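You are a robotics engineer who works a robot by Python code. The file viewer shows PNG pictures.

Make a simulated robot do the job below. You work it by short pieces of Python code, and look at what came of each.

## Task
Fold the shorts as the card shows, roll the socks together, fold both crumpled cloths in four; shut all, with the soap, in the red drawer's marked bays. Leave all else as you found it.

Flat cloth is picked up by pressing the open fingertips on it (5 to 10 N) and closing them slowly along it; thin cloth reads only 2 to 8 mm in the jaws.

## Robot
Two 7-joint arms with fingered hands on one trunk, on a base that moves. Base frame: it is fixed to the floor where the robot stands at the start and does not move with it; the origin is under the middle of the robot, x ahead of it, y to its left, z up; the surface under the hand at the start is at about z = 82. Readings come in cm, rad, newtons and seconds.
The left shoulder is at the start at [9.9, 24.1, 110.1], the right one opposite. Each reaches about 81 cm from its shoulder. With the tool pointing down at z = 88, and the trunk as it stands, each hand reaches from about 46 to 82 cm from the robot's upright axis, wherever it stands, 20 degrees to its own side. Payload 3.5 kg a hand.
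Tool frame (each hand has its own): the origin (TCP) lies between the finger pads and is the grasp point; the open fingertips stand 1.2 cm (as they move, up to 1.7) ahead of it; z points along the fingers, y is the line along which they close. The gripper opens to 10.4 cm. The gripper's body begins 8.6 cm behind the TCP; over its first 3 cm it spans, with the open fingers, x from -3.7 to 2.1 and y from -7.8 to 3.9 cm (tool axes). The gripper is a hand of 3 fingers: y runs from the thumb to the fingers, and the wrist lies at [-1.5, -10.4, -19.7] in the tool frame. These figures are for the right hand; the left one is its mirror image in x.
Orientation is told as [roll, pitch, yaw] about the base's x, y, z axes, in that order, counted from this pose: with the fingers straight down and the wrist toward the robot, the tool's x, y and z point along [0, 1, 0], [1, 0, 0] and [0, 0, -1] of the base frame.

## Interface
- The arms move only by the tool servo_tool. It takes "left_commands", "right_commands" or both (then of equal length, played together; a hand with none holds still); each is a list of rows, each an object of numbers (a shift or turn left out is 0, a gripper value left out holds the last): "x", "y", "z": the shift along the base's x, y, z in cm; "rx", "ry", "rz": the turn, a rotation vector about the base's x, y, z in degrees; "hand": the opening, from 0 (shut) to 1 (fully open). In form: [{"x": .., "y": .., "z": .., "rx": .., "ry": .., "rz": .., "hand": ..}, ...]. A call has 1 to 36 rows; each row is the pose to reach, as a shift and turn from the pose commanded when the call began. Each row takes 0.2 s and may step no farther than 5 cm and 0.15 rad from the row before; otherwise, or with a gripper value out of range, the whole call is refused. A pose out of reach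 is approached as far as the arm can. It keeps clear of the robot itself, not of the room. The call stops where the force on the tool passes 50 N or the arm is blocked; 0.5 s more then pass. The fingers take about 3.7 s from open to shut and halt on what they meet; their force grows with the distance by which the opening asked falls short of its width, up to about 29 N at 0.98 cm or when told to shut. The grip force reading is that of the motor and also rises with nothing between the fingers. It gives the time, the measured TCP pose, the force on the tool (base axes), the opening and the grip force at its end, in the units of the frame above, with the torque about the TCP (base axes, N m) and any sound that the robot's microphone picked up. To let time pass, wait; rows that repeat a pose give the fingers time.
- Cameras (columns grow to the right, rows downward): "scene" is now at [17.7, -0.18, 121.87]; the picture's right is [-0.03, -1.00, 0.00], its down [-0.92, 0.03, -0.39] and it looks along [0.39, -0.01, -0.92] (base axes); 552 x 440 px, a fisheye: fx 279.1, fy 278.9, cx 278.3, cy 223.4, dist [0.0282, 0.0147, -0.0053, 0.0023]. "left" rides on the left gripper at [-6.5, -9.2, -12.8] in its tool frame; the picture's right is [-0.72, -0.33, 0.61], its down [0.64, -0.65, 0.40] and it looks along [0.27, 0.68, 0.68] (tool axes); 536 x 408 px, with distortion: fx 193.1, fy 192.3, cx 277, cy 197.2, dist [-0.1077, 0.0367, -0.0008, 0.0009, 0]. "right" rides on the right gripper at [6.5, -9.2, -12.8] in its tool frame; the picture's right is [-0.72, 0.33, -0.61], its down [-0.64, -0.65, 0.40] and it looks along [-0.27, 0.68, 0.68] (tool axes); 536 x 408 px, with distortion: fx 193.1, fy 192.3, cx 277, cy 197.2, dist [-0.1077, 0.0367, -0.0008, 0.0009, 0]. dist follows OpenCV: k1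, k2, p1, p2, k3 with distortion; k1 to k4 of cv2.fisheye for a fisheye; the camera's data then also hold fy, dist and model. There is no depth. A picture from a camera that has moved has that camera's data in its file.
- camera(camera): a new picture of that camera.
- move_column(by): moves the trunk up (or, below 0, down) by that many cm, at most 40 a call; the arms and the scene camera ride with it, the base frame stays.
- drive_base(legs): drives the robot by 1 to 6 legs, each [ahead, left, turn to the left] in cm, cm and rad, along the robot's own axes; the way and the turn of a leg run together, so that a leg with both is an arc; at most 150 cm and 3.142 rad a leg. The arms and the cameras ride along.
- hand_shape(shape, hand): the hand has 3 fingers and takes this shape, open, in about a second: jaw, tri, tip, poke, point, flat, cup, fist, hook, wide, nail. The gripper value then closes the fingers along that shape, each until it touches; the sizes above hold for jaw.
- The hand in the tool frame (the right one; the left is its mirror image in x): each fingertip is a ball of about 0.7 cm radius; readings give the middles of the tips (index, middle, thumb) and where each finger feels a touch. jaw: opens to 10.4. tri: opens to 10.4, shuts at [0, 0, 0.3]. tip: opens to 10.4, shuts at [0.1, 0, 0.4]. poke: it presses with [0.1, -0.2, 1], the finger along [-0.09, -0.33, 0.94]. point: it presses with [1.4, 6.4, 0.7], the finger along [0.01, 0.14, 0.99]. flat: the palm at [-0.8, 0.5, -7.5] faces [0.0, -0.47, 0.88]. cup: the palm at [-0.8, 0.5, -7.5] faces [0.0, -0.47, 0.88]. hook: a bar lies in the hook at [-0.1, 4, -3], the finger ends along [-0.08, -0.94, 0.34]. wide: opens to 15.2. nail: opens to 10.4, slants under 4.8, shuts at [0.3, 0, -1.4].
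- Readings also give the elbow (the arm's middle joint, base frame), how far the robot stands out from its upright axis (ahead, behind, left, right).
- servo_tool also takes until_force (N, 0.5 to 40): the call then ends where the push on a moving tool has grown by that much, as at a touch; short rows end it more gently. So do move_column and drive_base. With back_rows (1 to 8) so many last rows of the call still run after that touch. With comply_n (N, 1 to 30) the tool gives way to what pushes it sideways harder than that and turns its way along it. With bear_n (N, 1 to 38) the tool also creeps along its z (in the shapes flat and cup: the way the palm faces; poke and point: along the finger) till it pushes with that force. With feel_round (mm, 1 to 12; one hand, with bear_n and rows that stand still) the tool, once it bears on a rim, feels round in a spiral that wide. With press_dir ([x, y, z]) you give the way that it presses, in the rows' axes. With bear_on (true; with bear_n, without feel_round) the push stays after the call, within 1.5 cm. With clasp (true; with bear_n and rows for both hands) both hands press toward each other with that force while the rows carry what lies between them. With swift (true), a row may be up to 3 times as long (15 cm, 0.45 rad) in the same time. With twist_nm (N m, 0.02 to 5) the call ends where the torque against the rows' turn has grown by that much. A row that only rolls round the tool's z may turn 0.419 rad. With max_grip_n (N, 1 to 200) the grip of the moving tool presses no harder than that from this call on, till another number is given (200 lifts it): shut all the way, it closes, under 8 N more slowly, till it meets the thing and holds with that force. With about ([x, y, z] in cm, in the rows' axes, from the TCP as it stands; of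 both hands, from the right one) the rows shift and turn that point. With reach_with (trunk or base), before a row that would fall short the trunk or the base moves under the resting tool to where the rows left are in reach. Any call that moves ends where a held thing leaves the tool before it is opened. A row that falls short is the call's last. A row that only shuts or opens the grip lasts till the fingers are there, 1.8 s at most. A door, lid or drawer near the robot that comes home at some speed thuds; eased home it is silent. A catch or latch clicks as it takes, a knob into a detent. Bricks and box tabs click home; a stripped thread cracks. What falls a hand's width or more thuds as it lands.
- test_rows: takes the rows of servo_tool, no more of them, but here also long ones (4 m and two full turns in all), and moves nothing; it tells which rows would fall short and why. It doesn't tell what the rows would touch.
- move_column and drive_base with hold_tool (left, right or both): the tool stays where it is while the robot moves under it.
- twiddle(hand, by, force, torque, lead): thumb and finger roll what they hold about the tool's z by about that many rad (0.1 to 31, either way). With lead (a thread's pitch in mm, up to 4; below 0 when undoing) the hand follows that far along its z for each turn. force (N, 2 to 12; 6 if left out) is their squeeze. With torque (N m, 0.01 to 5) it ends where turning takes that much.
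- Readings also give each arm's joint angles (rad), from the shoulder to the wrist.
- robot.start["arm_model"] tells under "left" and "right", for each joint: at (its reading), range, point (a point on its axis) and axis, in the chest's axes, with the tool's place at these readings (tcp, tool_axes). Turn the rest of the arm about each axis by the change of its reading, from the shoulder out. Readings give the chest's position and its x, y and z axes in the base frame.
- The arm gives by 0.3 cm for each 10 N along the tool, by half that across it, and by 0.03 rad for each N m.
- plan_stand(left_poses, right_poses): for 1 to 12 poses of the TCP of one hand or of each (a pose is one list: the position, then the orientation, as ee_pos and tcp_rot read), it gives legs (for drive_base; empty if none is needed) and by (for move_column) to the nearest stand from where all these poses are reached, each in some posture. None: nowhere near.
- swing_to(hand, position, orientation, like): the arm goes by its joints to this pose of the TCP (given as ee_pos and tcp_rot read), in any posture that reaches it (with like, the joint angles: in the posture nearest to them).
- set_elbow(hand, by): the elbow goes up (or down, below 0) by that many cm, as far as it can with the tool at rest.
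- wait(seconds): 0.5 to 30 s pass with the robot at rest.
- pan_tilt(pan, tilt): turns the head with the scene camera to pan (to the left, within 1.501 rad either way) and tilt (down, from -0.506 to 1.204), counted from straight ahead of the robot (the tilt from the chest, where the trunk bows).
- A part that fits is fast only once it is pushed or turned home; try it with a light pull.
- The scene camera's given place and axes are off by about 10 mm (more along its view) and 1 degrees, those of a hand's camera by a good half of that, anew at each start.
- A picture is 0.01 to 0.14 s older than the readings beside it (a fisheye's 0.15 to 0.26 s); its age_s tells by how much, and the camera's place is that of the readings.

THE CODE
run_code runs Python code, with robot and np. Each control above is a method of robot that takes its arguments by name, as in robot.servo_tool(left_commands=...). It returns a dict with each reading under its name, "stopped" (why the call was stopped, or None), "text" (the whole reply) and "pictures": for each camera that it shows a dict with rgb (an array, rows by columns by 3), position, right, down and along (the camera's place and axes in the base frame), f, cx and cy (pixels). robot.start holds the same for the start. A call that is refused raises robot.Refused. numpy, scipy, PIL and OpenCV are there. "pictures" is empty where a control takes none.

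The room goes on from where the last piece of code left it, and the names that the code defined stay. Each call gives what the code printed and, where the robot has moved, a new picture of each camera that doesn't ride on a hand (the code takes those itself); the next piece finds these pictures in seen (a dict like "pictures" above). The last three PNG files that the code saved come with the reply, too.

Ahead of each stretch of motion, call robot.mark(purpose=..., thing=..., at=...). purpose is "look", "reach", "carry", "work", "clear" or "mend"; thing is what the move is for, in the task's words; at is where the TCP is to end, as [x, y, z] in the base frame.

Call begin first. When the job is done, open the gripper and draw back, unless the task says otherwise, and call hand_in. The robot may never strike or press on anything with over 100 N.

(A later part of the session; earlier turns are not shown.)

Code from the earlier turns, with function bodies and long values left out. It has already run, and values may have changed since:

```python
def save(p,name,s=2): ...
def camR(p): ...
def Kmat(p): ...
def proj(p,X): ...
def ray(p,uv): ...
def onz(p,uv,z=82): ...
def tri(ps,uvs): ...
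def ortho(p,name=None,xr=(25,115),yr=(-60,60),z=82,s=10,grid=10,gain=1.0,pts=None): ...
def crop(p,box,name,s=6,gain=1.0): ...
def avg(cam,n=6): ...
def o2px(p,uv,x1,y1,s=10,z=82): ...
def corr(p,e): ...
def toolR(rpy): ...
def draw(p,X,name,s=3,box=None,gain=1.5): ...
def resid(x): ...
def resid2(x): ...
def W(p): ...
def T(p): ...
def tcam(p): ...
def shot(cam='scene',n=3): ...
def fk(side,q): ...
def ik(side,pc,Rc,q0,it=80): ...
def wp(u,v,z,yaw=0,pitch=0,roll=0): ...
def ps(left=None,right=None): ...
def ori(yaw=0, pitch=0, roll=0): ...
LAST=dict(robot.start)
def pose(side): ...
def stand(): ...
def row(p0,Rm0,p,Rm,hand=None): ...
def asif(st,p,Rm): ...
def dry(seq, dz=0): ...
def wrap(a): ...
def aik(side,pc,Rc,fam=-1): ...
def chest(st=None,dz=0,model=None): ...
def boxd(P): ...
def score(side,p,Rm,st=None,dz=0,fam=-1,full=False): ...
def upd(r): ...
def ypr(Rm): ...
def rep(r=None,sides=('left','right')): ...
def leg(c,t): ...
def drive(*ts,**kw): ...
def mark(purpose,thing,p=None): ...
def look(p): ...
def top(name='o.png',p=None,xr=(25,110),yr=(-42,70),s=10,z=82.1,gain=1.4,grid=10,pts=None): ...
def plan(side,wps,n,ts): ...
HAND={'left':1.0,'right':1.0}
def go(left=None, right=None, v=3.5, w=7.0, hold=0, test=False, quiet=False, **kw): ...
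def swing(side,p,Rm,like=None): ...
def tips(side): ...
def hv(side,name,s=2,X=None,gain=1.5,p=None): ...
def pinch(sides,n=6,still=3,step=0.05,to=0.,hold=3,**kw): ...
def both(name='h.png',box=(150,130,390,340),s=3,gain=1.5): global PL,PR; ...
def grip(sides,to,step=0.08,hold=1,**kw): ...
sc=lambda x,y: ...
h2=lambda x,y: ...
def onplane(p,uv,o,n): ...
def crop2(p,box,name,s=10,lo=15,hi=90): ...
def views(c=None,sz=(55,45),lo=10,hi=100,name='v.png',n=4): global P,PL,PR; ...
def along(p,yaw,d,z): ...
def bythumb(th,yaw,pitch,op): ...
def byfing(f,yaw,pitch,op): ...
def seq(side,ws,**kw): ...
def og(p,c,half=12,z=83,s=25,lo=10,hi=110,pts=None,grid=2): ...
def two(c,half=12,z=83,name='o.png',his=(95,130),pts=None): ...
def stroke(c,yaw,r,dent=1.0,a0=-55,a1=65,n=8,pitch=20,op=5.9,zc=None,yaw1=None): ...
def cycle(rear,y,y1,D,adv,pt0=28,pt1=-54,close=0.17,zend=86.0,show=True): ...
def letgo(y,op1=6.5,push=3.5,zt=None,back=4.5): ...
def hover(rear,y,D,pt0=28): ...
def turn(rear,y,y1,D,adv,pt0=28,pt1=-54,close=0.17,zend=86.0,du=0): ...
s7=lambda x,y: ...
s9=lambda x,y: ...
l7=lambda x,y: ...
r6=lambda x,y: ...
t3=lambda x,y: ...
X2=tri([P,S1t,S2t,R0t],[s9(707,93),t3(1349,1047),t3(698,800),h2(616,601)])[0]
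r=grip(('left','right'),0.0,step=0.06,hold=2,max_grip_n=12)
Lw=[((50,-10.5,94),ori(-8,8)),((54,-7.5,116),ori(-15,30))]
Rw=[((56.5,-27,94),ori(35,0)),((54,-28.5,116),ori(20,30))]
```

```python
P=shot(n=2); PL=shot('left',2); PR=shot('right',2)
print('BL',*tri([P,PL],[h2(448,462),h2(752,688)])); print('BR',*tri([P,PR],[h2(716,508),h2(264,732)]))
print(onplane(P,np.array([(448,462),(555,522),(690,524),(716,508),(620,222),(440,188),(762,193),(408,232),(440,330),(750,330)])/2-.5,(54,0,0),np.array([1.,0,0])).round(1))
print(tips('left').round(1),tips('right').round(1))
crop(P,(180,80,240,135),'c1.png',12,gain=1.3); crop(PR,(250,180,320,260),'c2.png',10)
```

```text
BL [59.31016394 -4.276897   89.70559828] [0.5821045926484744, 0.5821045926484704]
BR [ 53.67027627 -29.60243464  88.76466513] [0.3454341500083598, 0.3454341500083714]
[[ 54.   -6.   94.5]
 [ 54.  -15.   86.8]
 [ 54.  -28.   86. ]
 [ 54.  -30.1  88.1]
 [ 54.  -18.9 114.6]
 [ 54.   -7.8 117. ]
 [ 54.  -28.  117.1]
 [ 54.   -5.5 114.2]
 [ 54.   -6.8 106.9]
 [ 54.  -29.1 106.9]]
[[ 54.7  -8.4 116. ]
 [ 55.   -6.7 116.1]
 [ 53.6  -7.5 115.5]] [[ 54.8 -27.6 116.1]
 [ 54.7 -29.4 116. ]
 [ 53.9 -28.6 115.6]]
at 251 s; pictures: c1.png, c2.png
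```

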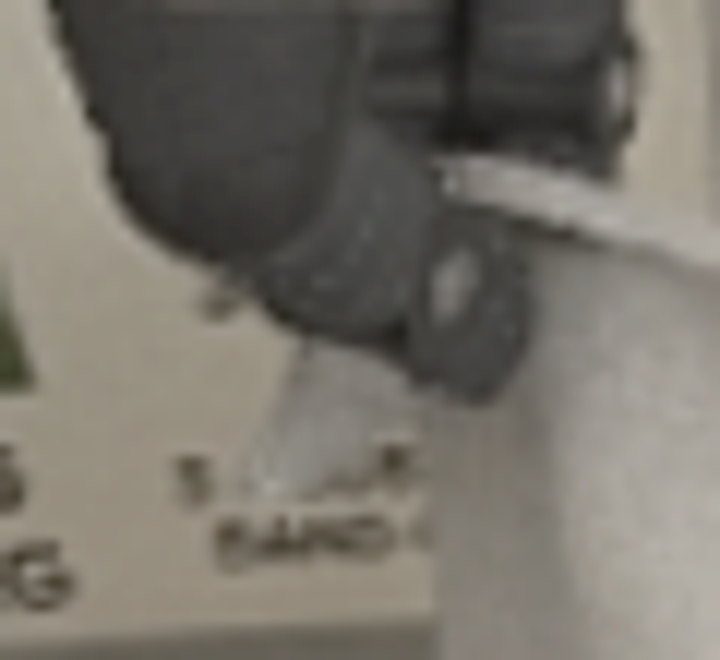

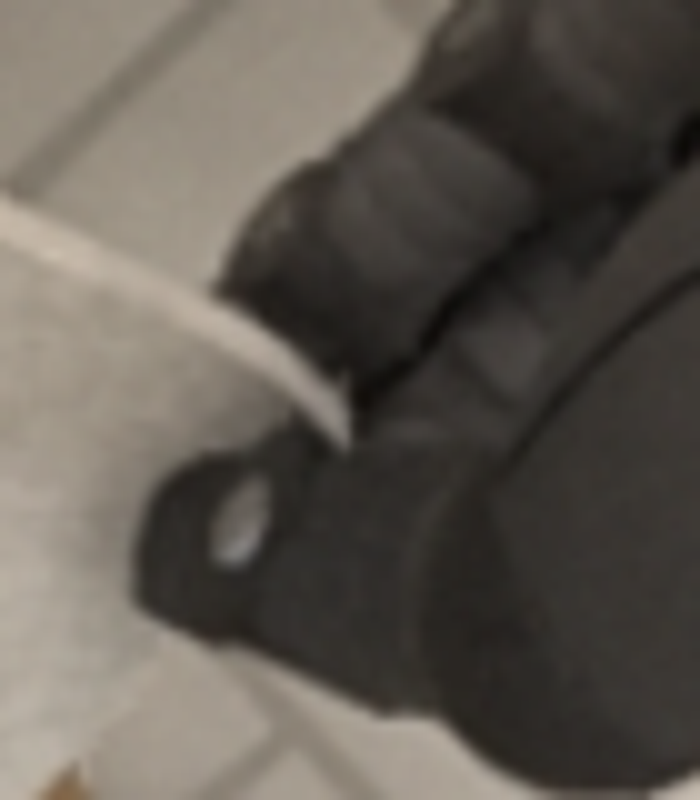

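```python
def pair(u,z,pt,vl,vr,yl=-15,yr=20): return ((u,vl,z),ori(yl,pt)),((u,vr,z),ori(yr,pt))
def gopair(ws,**kw):
    Lw=[a for a,b in ws]; Rw=[b for a,b in ws]
    if go(left=Lw,right=Rw,test=True): return go(left=Lw,right=Rw,**kw)
stC=(-14,-17,0); vl,vr=-8.8,-32.3
ws=[pair(31,113,25,vl,vr),pair(30,104,20,vl,vr),pair(42,102,10,vl,vr),pair(56,99,0,vl,vr)]
print(dry([(stC,a,b) for a,b in ws+[pair(52,96,10,vl,vr),pair(38,85,35,vl,vr)]]))
```

```text
left hand would fall short: row 2 (row 2: joint 4 at its end (1 is at the shoulder); short by 1.1 cm and 0.0 rad; another posture of the arm reaches the last pose; with reach_with the robot looks for a place from which the rows are in reach) | right hand would fall short: row 2 (row 2: joint 4 at its end (1 is at the shoulder); short by 5.3 cm and 0.052 rad; another posture of the arm reaches the last pose; with reach_with the robot looks for a place from which the rows are in reach)
at 251 s; pictures: scene
```

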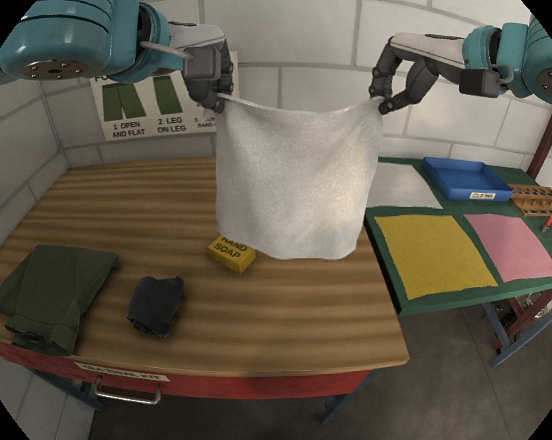

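```python
stC=(-18,-19,0)
ws=[pair(32,113,22,vl,vr),pair(31,104,10,vl,vr),pair(43,102,8,vl,vr),pair(56,99,8,vl,vr)]
t=dry([(stC,a,b) for a,b in ws+[pair(52,96,10,vl,vr),pair(38,85,35,vl,vr)]]); print(t)
if 'every' in t:
    mark('work','the white crumpled cloth',(56,vl,99))
    r=drive(stC)
    gopair(ws,v=2.6,hold=1)
    P=top(xr=(25,80),yr=(-45,20),s=16,grid=5,gain=1.1,z=82.3); PR=hv('right','r.png',gain=1.1)
```

```text
every row is in reach
stand [-18.4 -19.5  -0.1]
14 rows: every row is in reach
t 257.7 stopped: None
  left [55.92 -8.88 98.99] (-15, 8, 0) F [ 0.3 -1.3 -0.7] open 0.64 grip 12.1 elb [ 20.  11. 117.] q [ 2.06  0.3  -1.85  1.02  1.5  -0.83  0.57]
  right [ 55.95 -32.33  99.  ] (20, 8, 0) F [-0.8  0.9  0. ] open 0.04 grip 12.2 elb [ 20. -52. 113.] q [ 1.88  0.39 -1.47  1.02  1.33 -0.98  0.34]
  # left joints allow a turn about the tool's z of: [0.698, -1.047] | right joints allow a turn about the tool's z of: [1.222, -0.524]
at 258 s; pictures: scene, o.png, r.png
```

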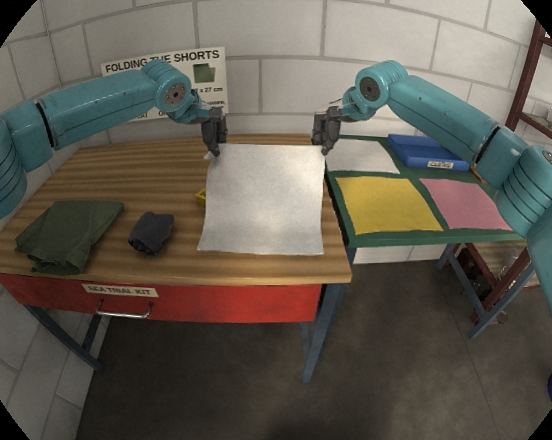

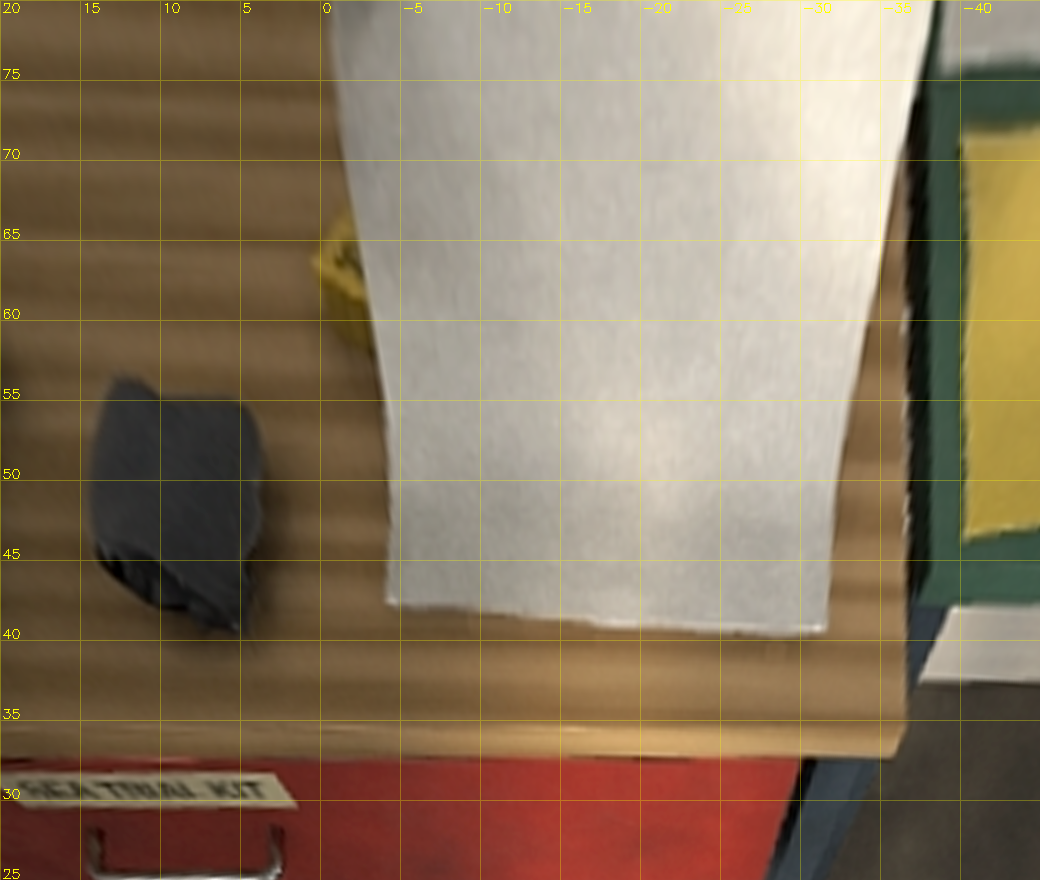

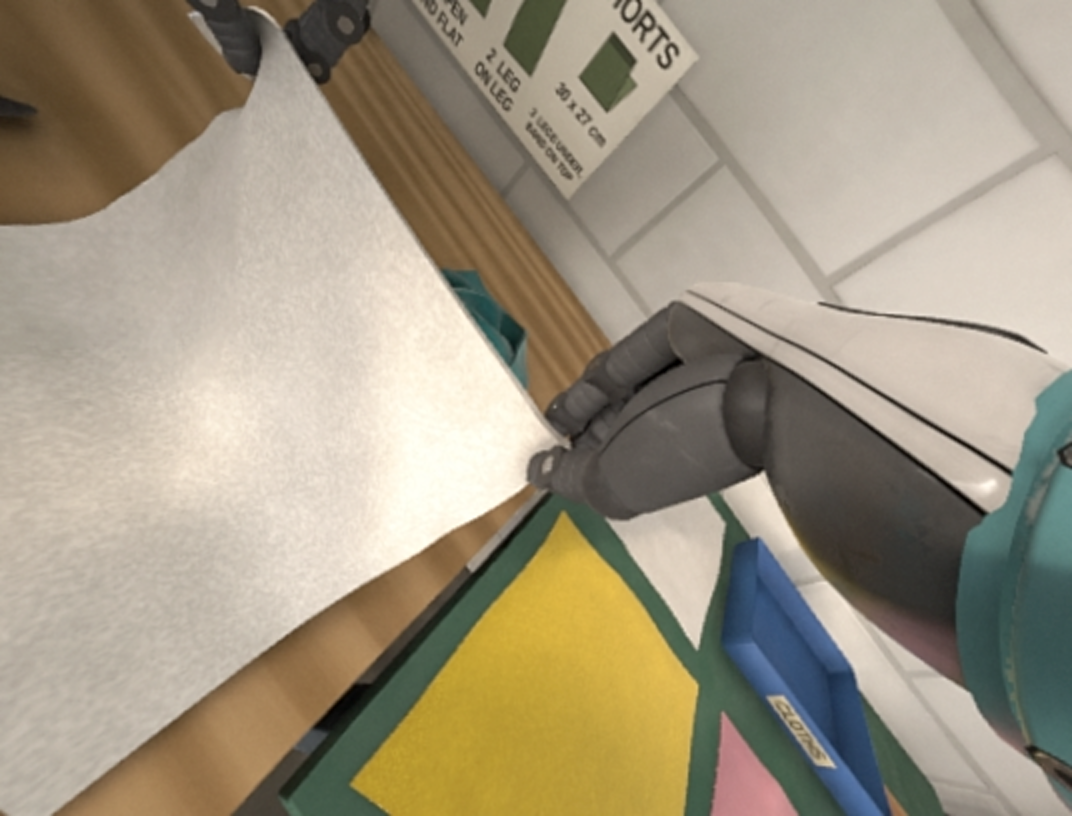

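```python
def pr(ul,vl,ur,vr,z,pt,yl=-18,yr=14): return ((ul,vl,z),ori(yl,pt)),((ur,vr,z),ori(yr,pt))
ws=[pr(54.2,-8.5,52.8,-32,95.5,15),pr(49,-8,47.2,-31.5,90.5,28),pr(44.2,-7.6,42.1,-31.0,84.9,38)]
mark('work','the white crumpled cloth',(44.2,-7.6,84.9))
gopair(ws,v=1.8,hold=1)
P=top(xr=(25,70),yr=(-42,10),s=20,grid=2,gain=1.0,z=82.5); both(gain=1.0)
```

```text
6 rows: every row is in reach
t 261.0 stopped: None
  left [44.19 -7.55 84.9 ] (-18, 38, 0) F [ 1.3 -0.8 -1.5] open 0.62 grip 11.9 elb [ 14.  24. 103.] q [ 1.5   0.78 -1.75  1.93 -0.22 -0.87  1.71]
  right [ 42.05 -30.99  84.93] (14, 38, 0) F [-0.8  0.5  0.8] open 0.07 grip 12.1 elb [ 12. -63.  99.] q [ 1.32  0.79 -1.57  2.03 -0.23 -1.02  1.58]
  # left joints allow a turn about the tool's z of: [5.585, -2.269] | right joints allow a turn about the tool's z of: [1.571, -5.585]
at 261 s; pictures: scene, o.png, h.png
```

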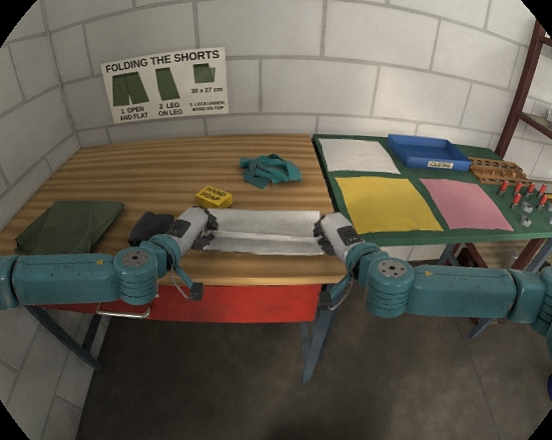

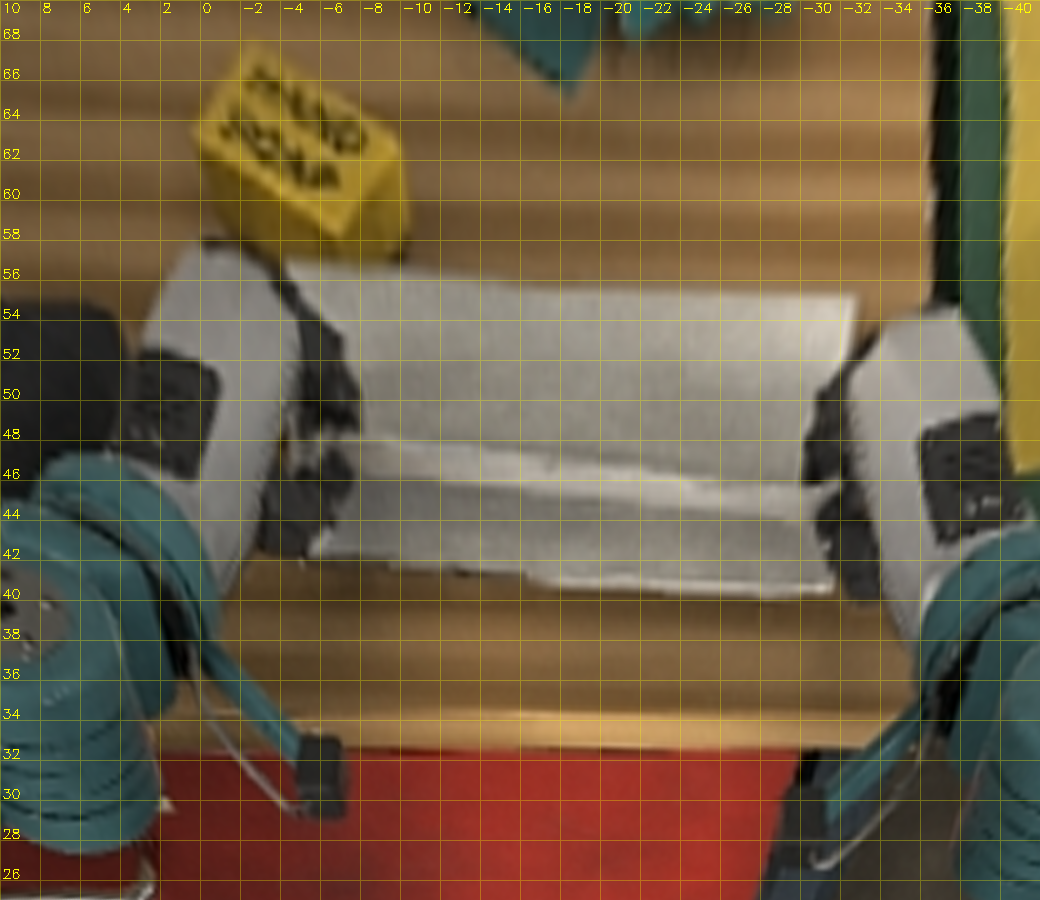

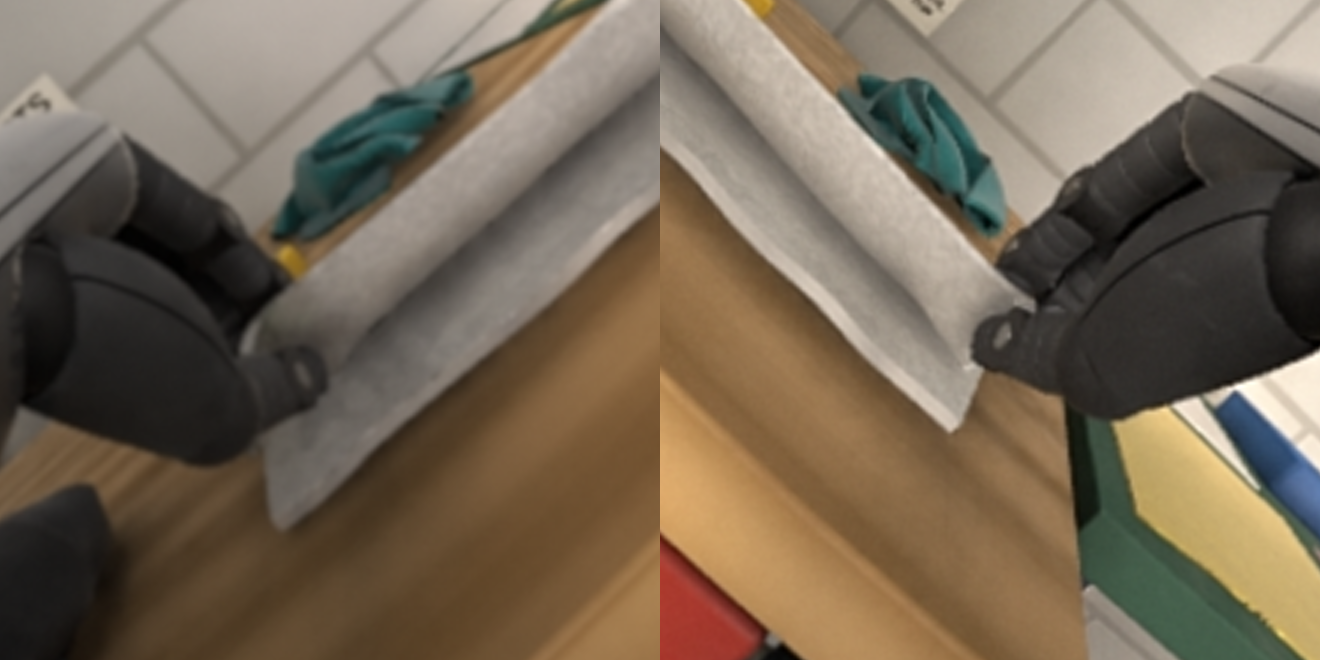

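```python
def release2(sides,op=3.2,back=3.5,up=1.0,n=6):
    W_={}
    for s in sides:
        p0,Rm=pose(s); y,pt,_=ypr(Rm); th=tips(s)[2]; o0=max(LAST[s+'_opening'],.5); ws=[]
        for i in range(n):
            f=(i+1)/n; ws.append(bythumb(along(th,y,-back*max(0,f-.4)/.6,th[2]+up*max(0,f-.6)/.4),y,pt,min(op,o0+.8+(op-o0)*f*1.6)))
        W_[s]=ws
    r=upd(robot.servo_tool(**{s+'_commands':[row(*pose(s),*w) for w in ws] for s,ws in W_.items()}))
    for s in sides: HAND[s]=W_[s][-1][2]
    rep(r,sides)
mark('clear','the white crumpled cloth',(40,-31,90))
release2(('left','right'))
Lw=[((38,-3,92),ori(-20,25),0.4),((38,8,101),ori(-40,5),0.45)]; Rw=[((38,-32,92),ori(25,25),0.4),((46,-31,93),ori(80,5),0.45)]
if go(left=Lw,right=Rw,test=True): go(left=Lw,right=Rw,hold=1)
P=shot(); PR=shot('right'); PL=shot('left'); two((48,-18),half=18,z=82.6,his=(220,240)); hv('left','l.png',p=PL,gain=1.1)
```

```text
t 262.8 stopped: None
  left [42.31 -6.98 87.33] (-18, 38, 0) F [ 1.4  0.8 -1.9] open 3.28 grip 0.0 elb [ 13.  25. 104.] q [ 1.55  0.84 -1.76  2.05 -0.18 -0.92  1.69]
  right [ 40.17 -31.47  87.23] (14, 39, 0) F [-0.2 -1.1  0.2] open 3.17 grip 0.0 elb [ 12. -64. 100.] q [ 1.36  0.85 -1.57  2.15 -0.2  -1.07  1.56]
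  # left joints allow a turn about the tool's z of: [5.585, -2.094] | right joints allow a turn about the tool's z of: [1.92, -5.76]
12 rows: every row is in reach
t 265.9 stopped: None
  left [ 37.98   8.04 100.99] (-40, 5, 0) F [ 0.6 -0.6 -0.2] open 4.55 grip 0.2 elb [  6.  31. 117.] q [ 2.31  1.11 -1.91  1.75  1.89 -0.92 -0.12]
  right [ 46.04 -30.97  92.96] (80, 5, 0) F [-0.2 -0.5  0.7] open 4.62 grip 0.0 elb [ 20. -54. 111.] q [ 1.83  0.47 -1.58  0.97  2.2  -1.15 -1.01]
  # left joints allow a turn about the tool's z of: [1.745, -3.316] | right joints allow a turn about the tool's z of: [2.967, -0.349]
at 266 s; pictures: scene, o.png, l.png
```

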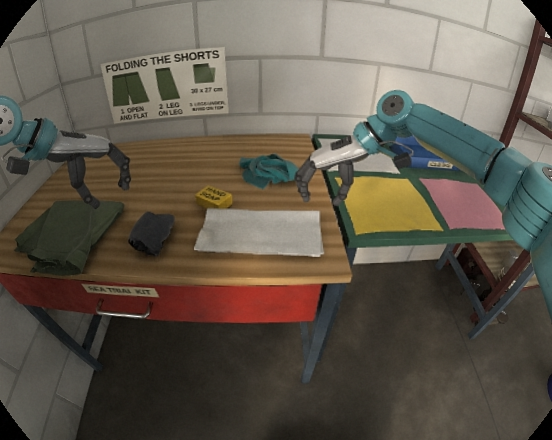

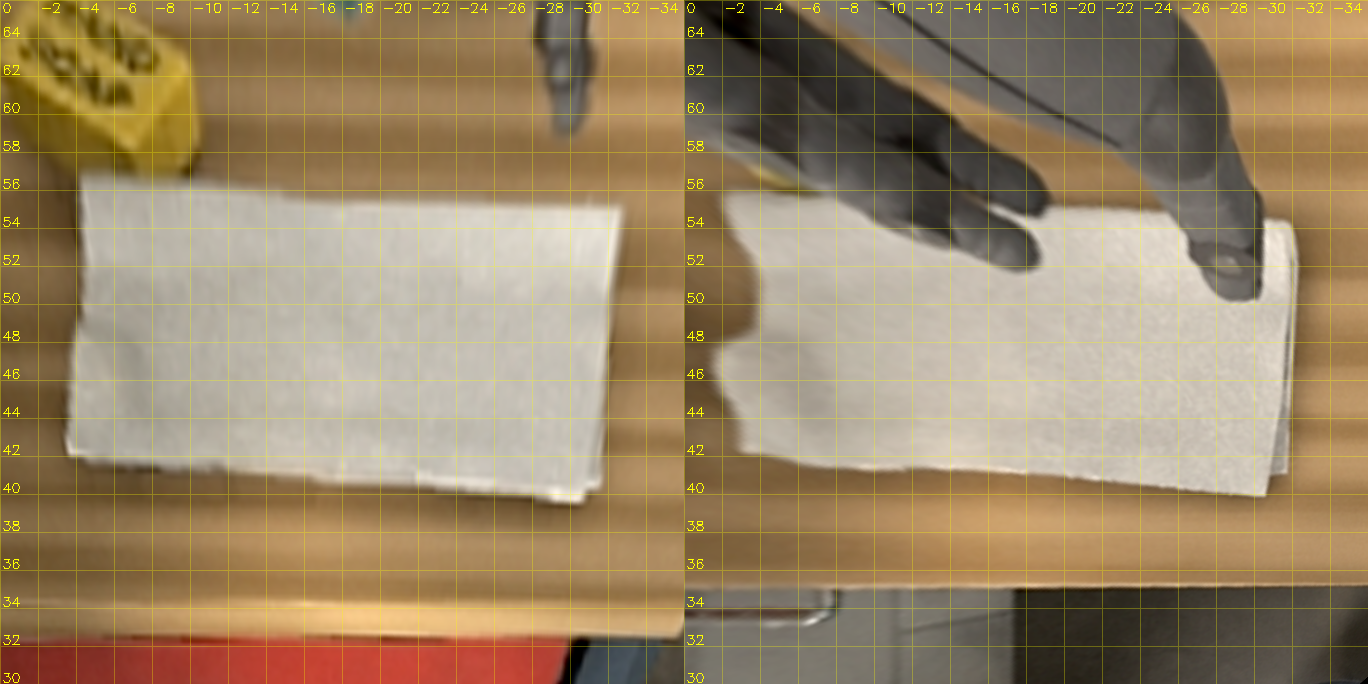

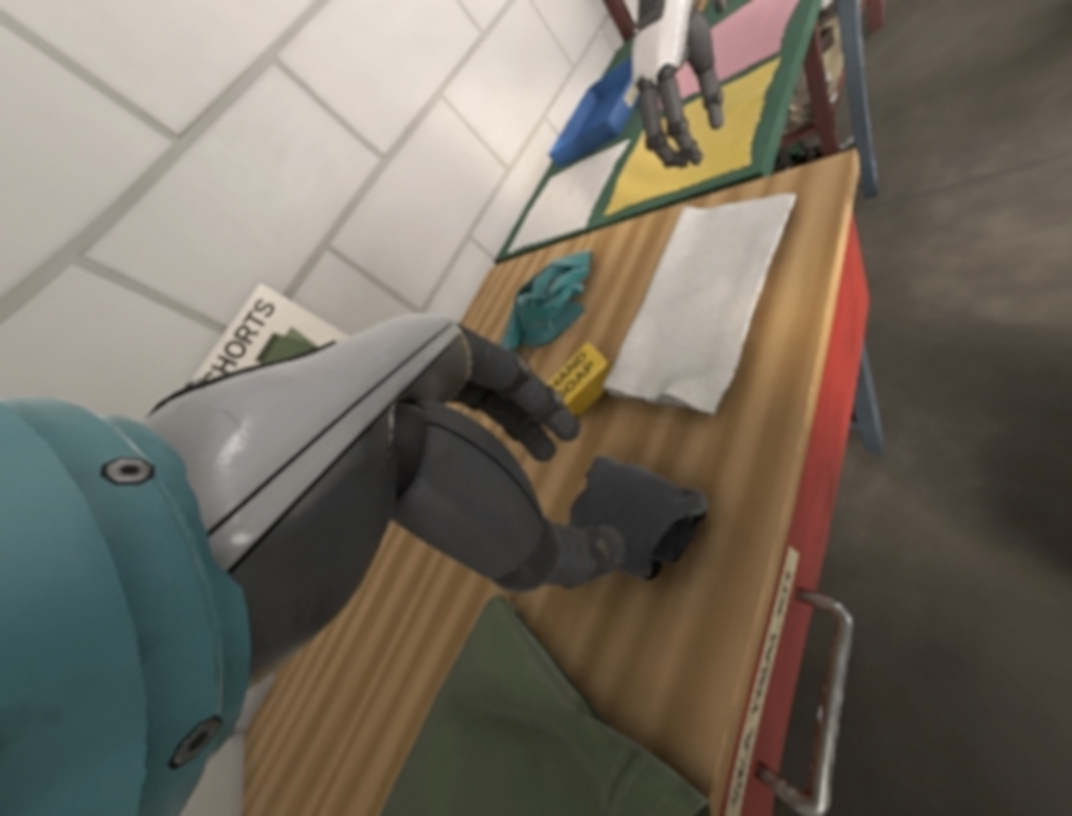

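```python
import inspect
print(stand(), pose('right')[0], pose('left')[0], HAND)
```

```text
[-18.48621118 -19.53314353  -0.06022636] [ 46.03616211 -30.97026927  92.96      ] [ 37.97918243   8.03642347 100.99      ] {'left': 0.45, 'right': 0.45}
at 266 s; pictures: none, as the robot has not moved
```

```python
P=top('o.png',xr=(28,95),yr=(-45,30),s=12,grid=5)
save(P['rgb'],'s.png') if False else None
from PIL import Image
Image.fromarray(np.clip(P['rgb']*1.3,0,255).astype(np.uint8)).resize((1104,880),Image.LANCZOS).save('s.png')
PR=hv('right','r.png')
```

```text
at 266 s; pictures: o.png, s.png, r.png
```

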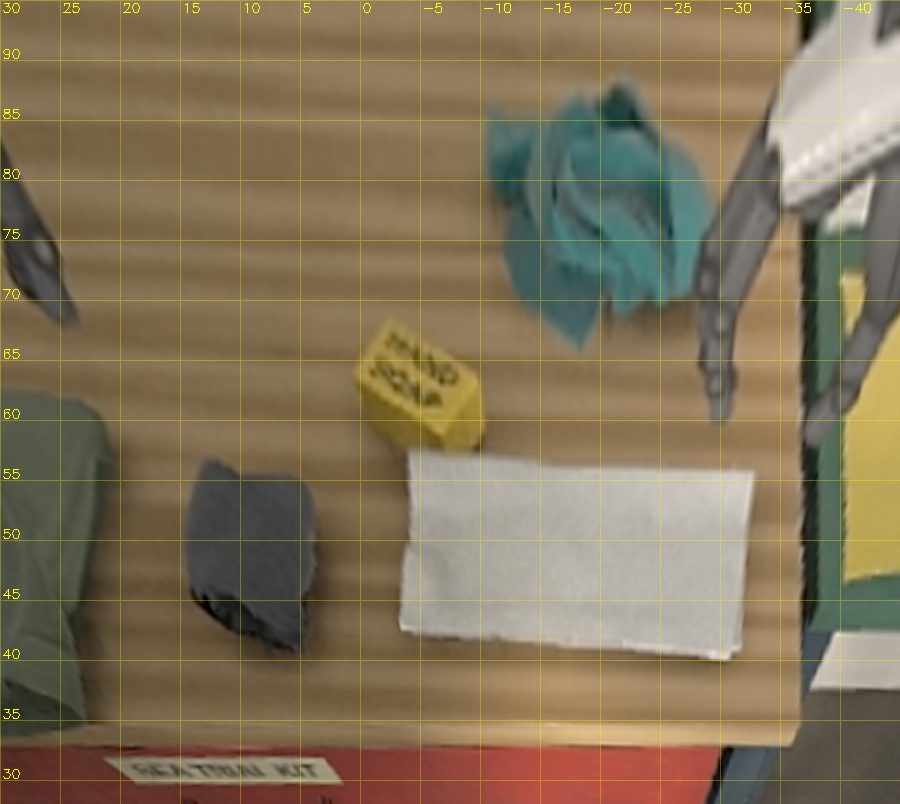

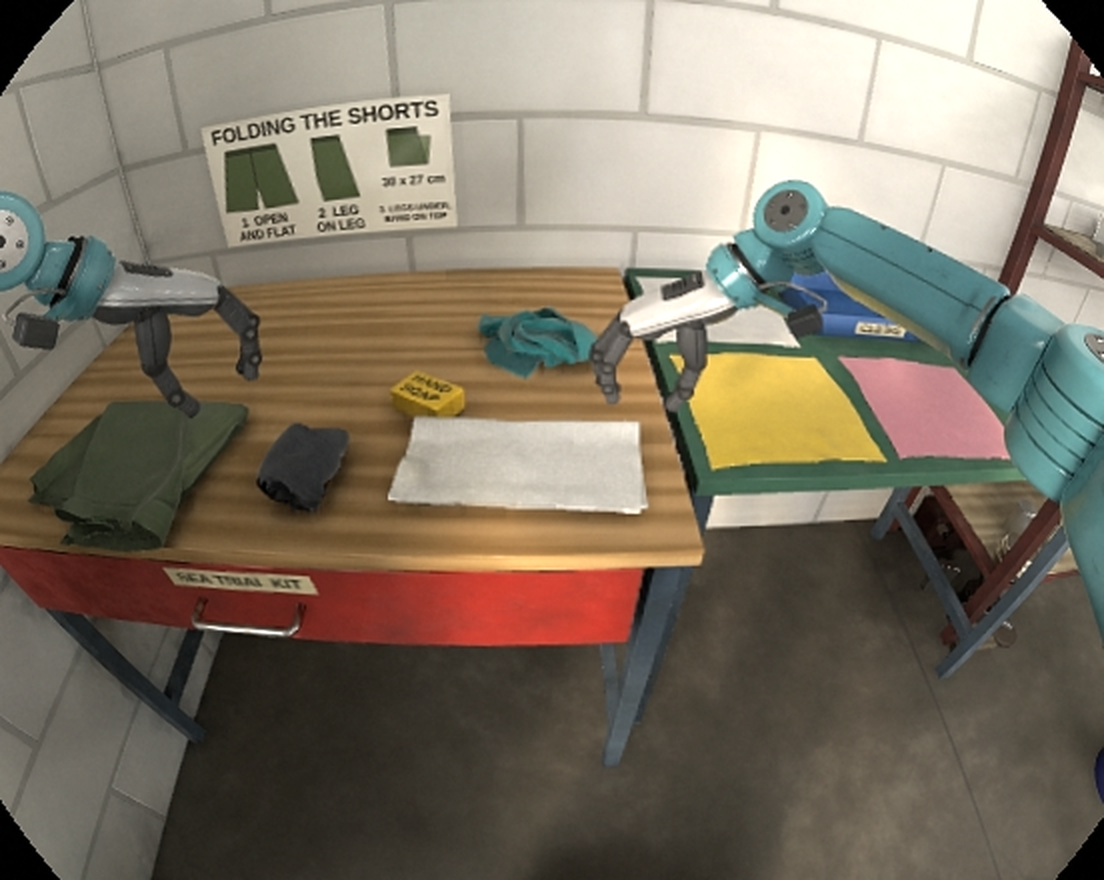

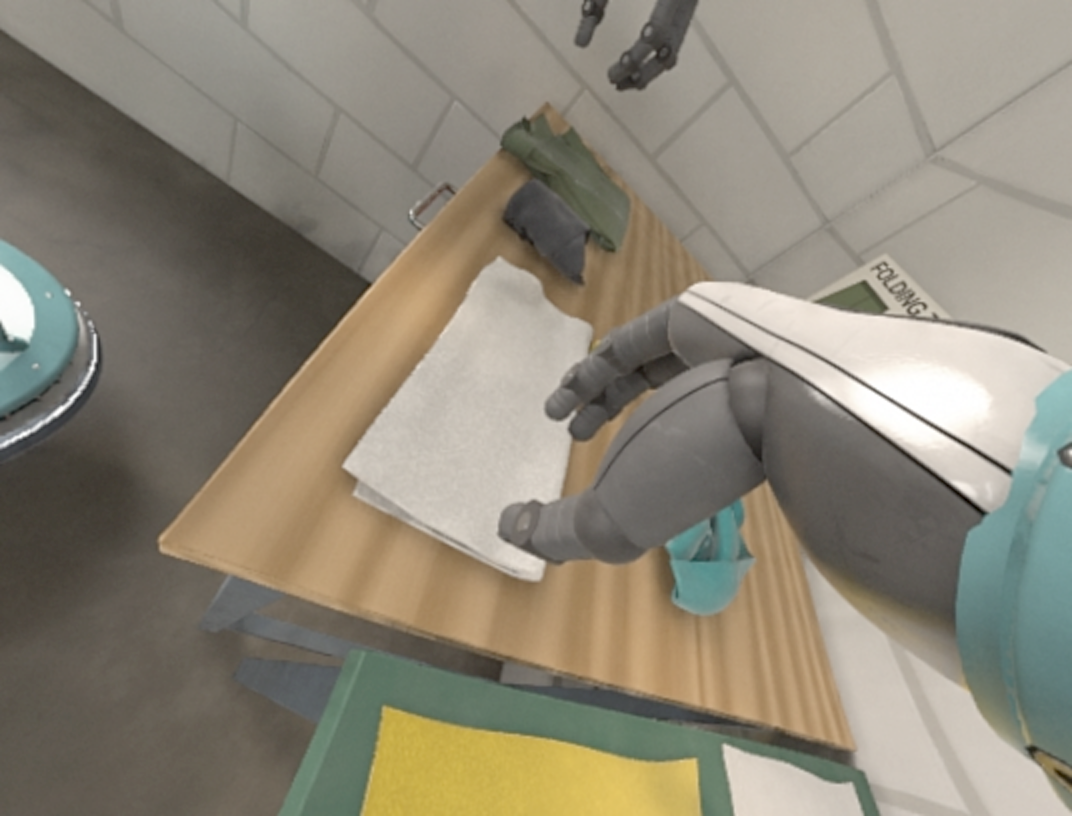

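```python
for nm,xy in dict(nrT=(343,467),nrB=(353,497),fr=(541,580),nl=(500,258),fl=(592,325)).items():
    print(nm, onz(PR,h2(*xy),82.4).round(1))
for nm,xy in dict(nrT=(647,509),nrB=(641,513),fr=(639,423),nl=(389,499),fl=(414,419)).items():
    print('S',nm, onz(P,h2(*xy),82.4).round(1))
print(tri([P,PR],[h2(647,509),h2(343,467)]), tri([P,PR],[h2(639,423),h2(541,580)]), tri([P,PR],[h2(389,499),h2(500,258)]), tri([P,PR],[h2(414,419),h2(592,325)]))
for p,y,pt in [((47.5,-29.5,83.6),86,0),((47.7,-24,90),86,0),((48,-17,93),86,0),((48.4,-9,86),86,-10),((48.4,-6,84.5),86,-20),((48.4,-6,84.5),86,0),((48.4,-6,84.5),86,20)]:
    print(p,y,pt, score('right',p,ori(y,pt)), score('right',p,ori(y,pt),st=(-10,-19.5,0)))
```

```text
nrT [[ 39.9 -30.5  82.4]]
nrB [[ 41.2 -31.8  82.4]]
fr [[ 54.4 -31.8  82.4]]
nl [[42.4 -2.9 82.4]]
fl [[55.9 -1.5 82.4]]
S nrT [[ 40.4 -31.5  82.4]]
S nrB [[ 39.8 -30.8  82.4]]
S fr [[ 55.1 -32.8  82.4]]
S nl [[42.4 -3.6 82.4]]
S fl [[56.6 -4.1 82.4]]
(array([ 39.72685755, -31.12666916,  83.3440238 ]), [0.24945144262920976, 0.2494514426292064]) (array([ 53.36026662, -32.3480943 ,  83.83093775]), [0.04678071847844833, 0.04678071847846407]) (array([42.27042645, -3.63419841, 82.69186034]), [0.1538355341906317, 0.15383553419064055]) (array([54.32971588, -4.79825608, 84.22959237]), [0.06884437052814198, 0.06884437052812377])
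(47.5, -29.5, 83.6) 86 0 0.022675825477618615 0.8656332931326496
(47.7, -24, 90) 86 0 -0.016616312243929343 0.8235624881193786
(48, -17, 93) 86 0 -9 0.6164767792393036
(48.4, -9, 86) 86 -10 -9 0.09490028681849765
(48.4, -6, 84.5) 86 -20 -9 -9
(48.4, -6, 84.5) 86 0 -9 0.12162641397930969
(48.4, -6, 84.5) 86 20 -9 0.3516563618072013
at 266 s; pictures: none, as the robot has not moved
```

```python
path=[((47.5,-29.5,83.6),86,0),((47.7,-24,90),86,0),((48,-17,92),86,-10),((48.4,-9,86),86,-20),((48.4,-7,85),86,-30),((48.4,-7,85),86,0),((48.4,-2,88),86,-20)]
for st in [(-10,-19.5,0),(-5,-19.5,0),(0,-19.5,0),(5,-19.5,0),(0,-15,0),(5,-15,0),(0,-10,0),(5,-25,15),(0,-19.5,15)]:
    print(st,[round(score('right',p,ori(y,pt),st=st),2) for p,y,pt in path])
```

```text
(-10, -19.5, 0) [np.float64(0.87), np.float64(0.82), np.float64(0.47), -9, -9, np.float64(0.17), -9]
(-5, -19.5, 0) [np.float64(0.88), np.float64(0.9), np.float64(0.66), np.float64(0.24), -9, np.float64(0.45), -9]
(0, -19.5, 0) [np.float64(0.64), np.float64(0.66), np.float64(0.73), np.float64(0.34), np.float64(0.1), np.float64(0.52), np.float64(0.06)]
(5, -19.5, 0) [np.float64(0.42), np.float64(0.44), np.float64(0.65), np.float64(0.38), np.float64(0.17), np.float64(0.56), np.float64(0.13)]
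(0, -15, 0) [np.float64(0.63), np.float64(0.62), np.float64(0.78), np.float64(0.49), np.float64(0.28), np.float64(0.67), np.float64(0.25)]
(5, -15, 0) [np.float64(0.42), np.float64(0.41), np.float64(0.56), np.float64(0.53), np.float64(0.33), np.float64(0.71), np.float64(0.3)]
(0, -10, 0) [np.float64(0.65), np.float64(0.61), np.float64(0.7), np.float64(0.65), np.float64(0.46), np.float64(0.82), np.float64(0.42)]
(5, -25, 15) [np.float64(0.2), np.float64(0.24), np.float64(0.49), np.float64(0.59), np.float64(0.39), np.float64(0.69), np.float64(0.35)]
(0, -19.5, 15) [np.float64(0.38), np.float64(0.38), np.float64(0.55), np.float64(0.76), np.float64(0.56), np.float64(0.71), np.float64(0.53)]
at 266 s; pictures: none, as the robot has not moved
```

```python
mark('reach','white cloth',(47.2,-30.2,83.9))
r=drive((-1,-12,0),hold_tool='right'); rep(r)
look((48,-18,82))
if not r['stopped']:
    go(right=[((47.2,-30.2,85.2),ori(87,0),0.45)],v=2.5)
    P=shot(); PR=shot('right'); print(tips('right').round(1))
    two((47,-27),half=12,z=82.5)
    hv('right','r.png',p=PR)
```

```text
stand [ -1.  -11.6   0.3]
t 270.4 stopped: None
  left [ 55.27  15.82 101.04] (-40, 5, 0) F [ 0.5 -0.1 -0.2] open 4.55 grip 0.2 elb [ 23.  38. 117.] q [ 2.31  1.11 -1.91  1.76  1.89 -0.93 -0.12]
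  right [ 46.03 -30.86  92.98] (80, 5, 0) F [ 0.4 -0.5  0.5] open 4.62 grip 0.1 elb [ 25. -62. 112.] q [ 1.91  1.13 -1.65  1.96  2.07 -0.97 -0.7 ]
t 272.8 stopped: None
  right [ 47.2  -30.2   85.22] (87, 0, 0) F [ 0.1 -1.   0.6] open 4.62 grip 0.0 elb [ 28. -59. 109.] q [ 1.76  1.   -1.69  1.83  1.99 -0.96 -0.86]
  # right joints allow a turn about the tool's z of: [3.142, -2.618]
[[ 46.7 -27.1  84.8]
 [ 48.5 -27.2  84.9]
 [ 47.  -33.3  84.9]]
at 273 s; pictures: scene, o.png, r.png
```

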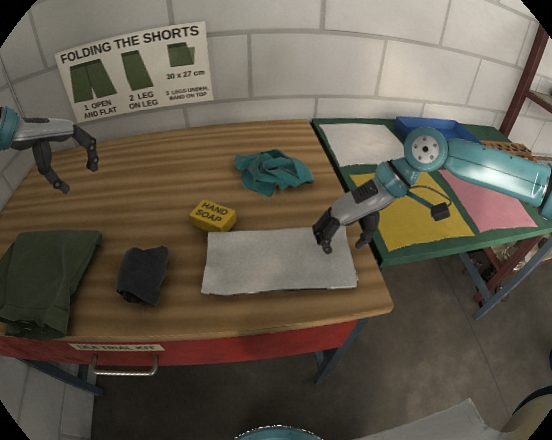

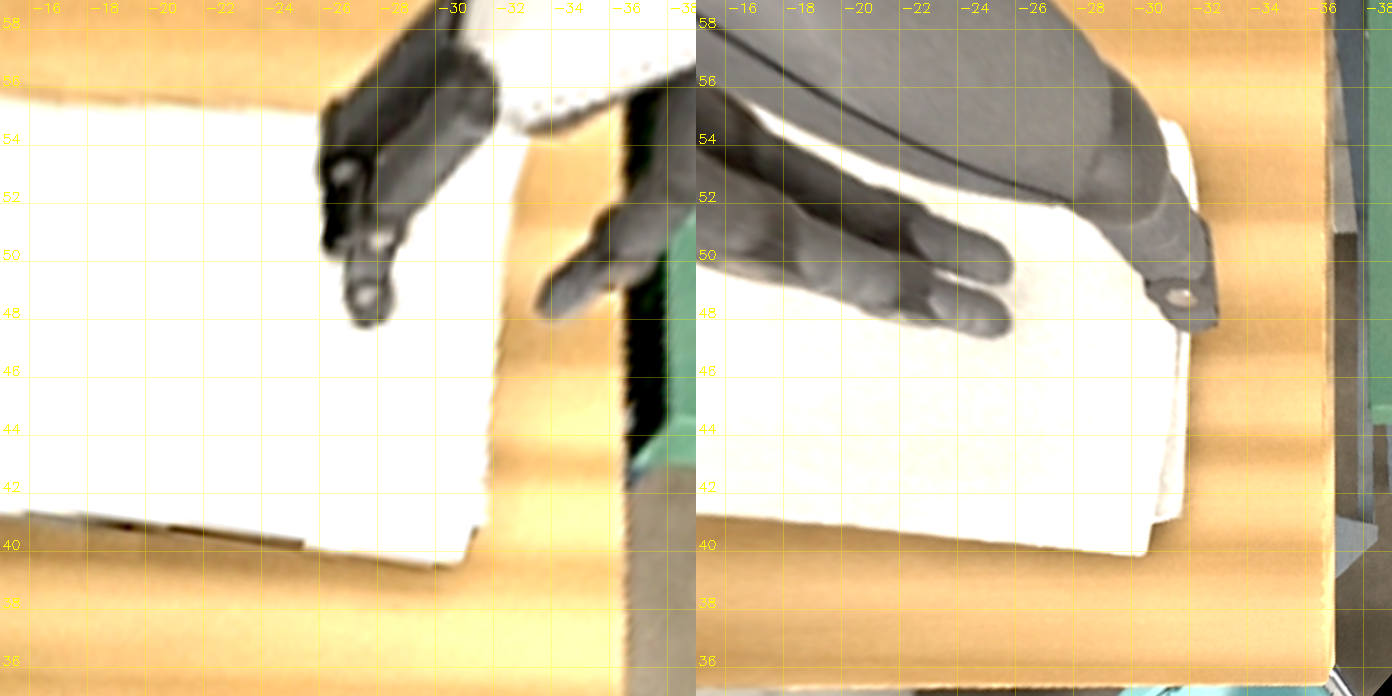

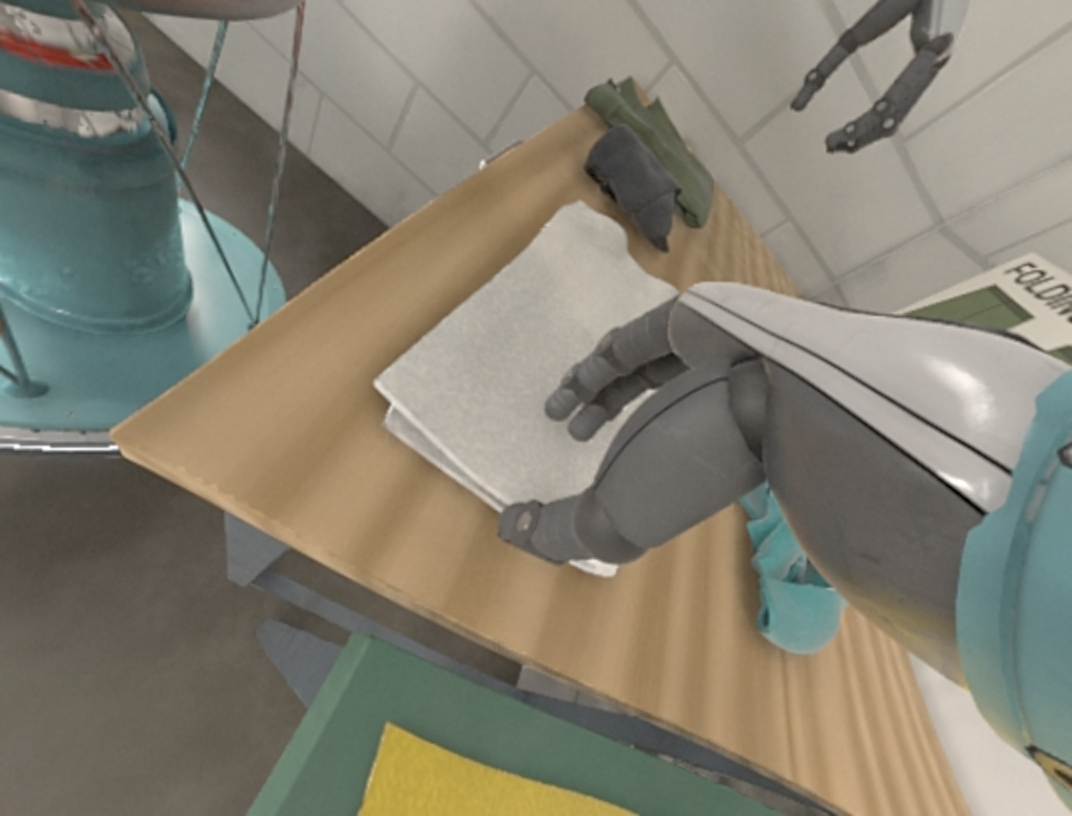

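```python
mark('reach','white cloth',(47.2,-30.1,83.4))
go(right=[((47.2,-30.1,83.8),ori(87,8),0.45)],v=1.5,quiet=True)
pinch(('right',),n=6,max_grip_n=12)
P=shot(); PR=shot('right'); print(tips('right').round(1))
crop2(P,(280,190,400,310),'s.png',7,10,200)
hv('right','r.png',p=PR)
```

```text
t 278.4 stopped: None
  right [ 47.17 -29.99  83.4 ] (87, 8, 0) F [-1.1  2.   7.3] open 1.43 grip 11.9 elb [ 26. -60. 107.] q [ 1.65  1.05 -1.66  1.8   2.13 -0.86 -1.06]
  # left_mean force: [0.38, -0.16, -0.3] | right_mean force: [-0.58, 0.16, 5.21] | right joints allow a turn about the tool's z of: [0.524, -2.618]
[[ 46.7 -28.7  83.3]
 [ 48.3 -28.5  83.3]
 [ 47.1 -30.7  83.2]]
at 279 s; pictures: scene, s.png, r.png
```

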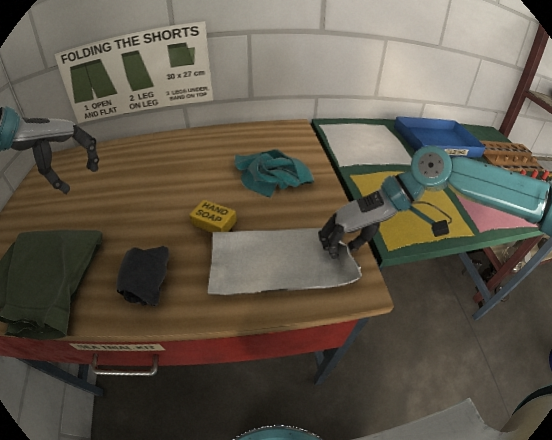

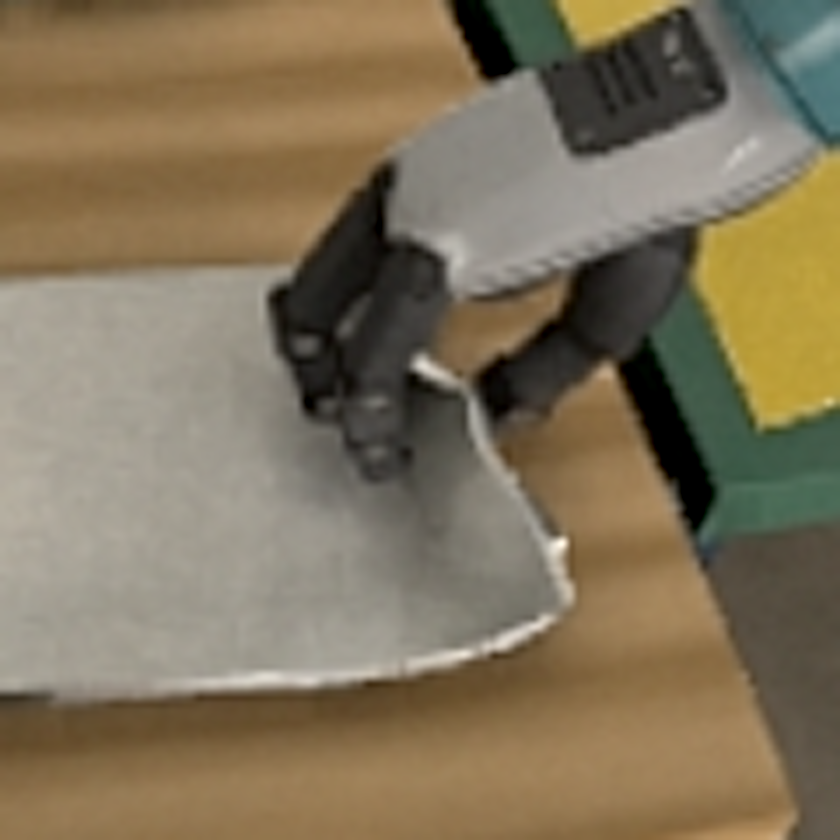

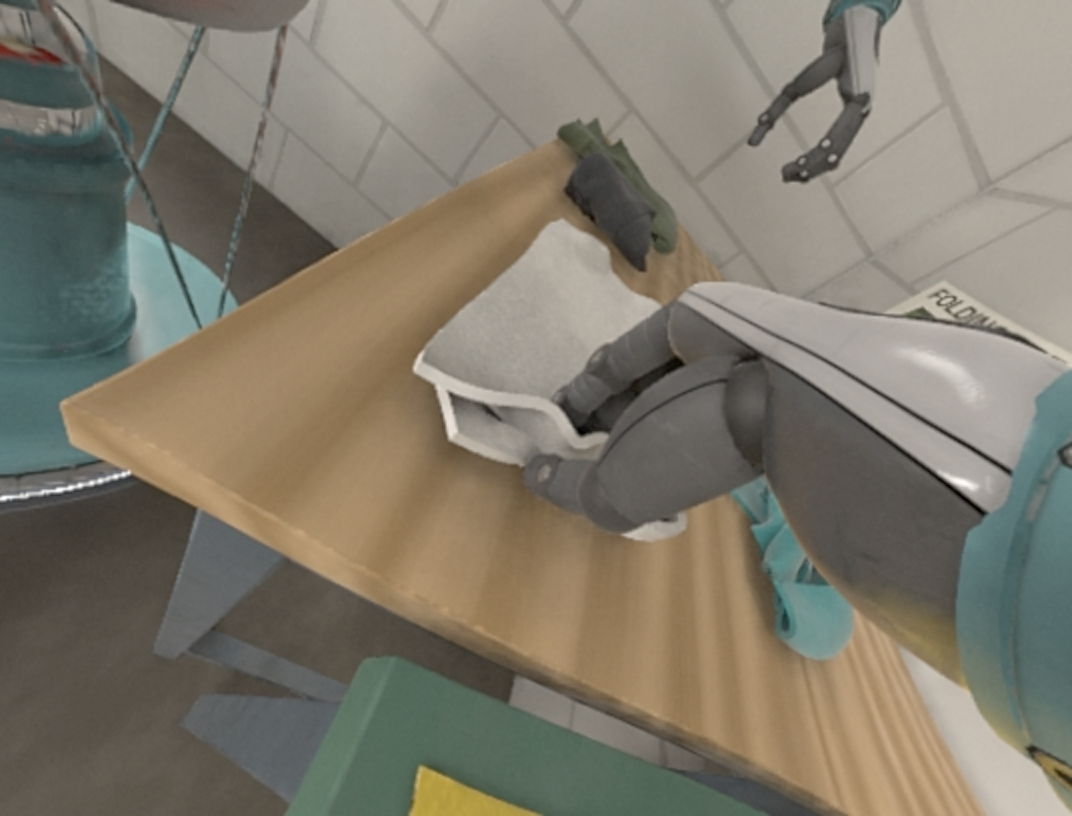

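```python
mark('work','white cloth',(48.2,-15,92))
go(right=[((47.3,-28.3,87.5),ori(87,4),0),((47.7,-23,91.8),ori(87,-3),0),((48.2,-15,92),ori(87,-15),0)],v=1.8)
P=shot(); PR=shot('right'); PL=shot('left')
crop2(P,(190,150,370,310),'s.png',6,10,200)
hv('right','r.png',p=PR); hv('left','l.png',p=PL)
```

```text
t 281.2 stopped: None
  right [ 48.19 -15.1   91.68] (87, -15, 0) F [0.1 0.3 1.1] open 1.19 grip 12.4 elb [ 37. -45. 116.] q [ 2.02  0.42 -1.75  1.66  1.89 -1.11 -0.34]
  # right joints allow a turn about the tool's z of: [3.316, -1.571]
at 282 s; pictures: scene, s.png, r.png, l.png
```

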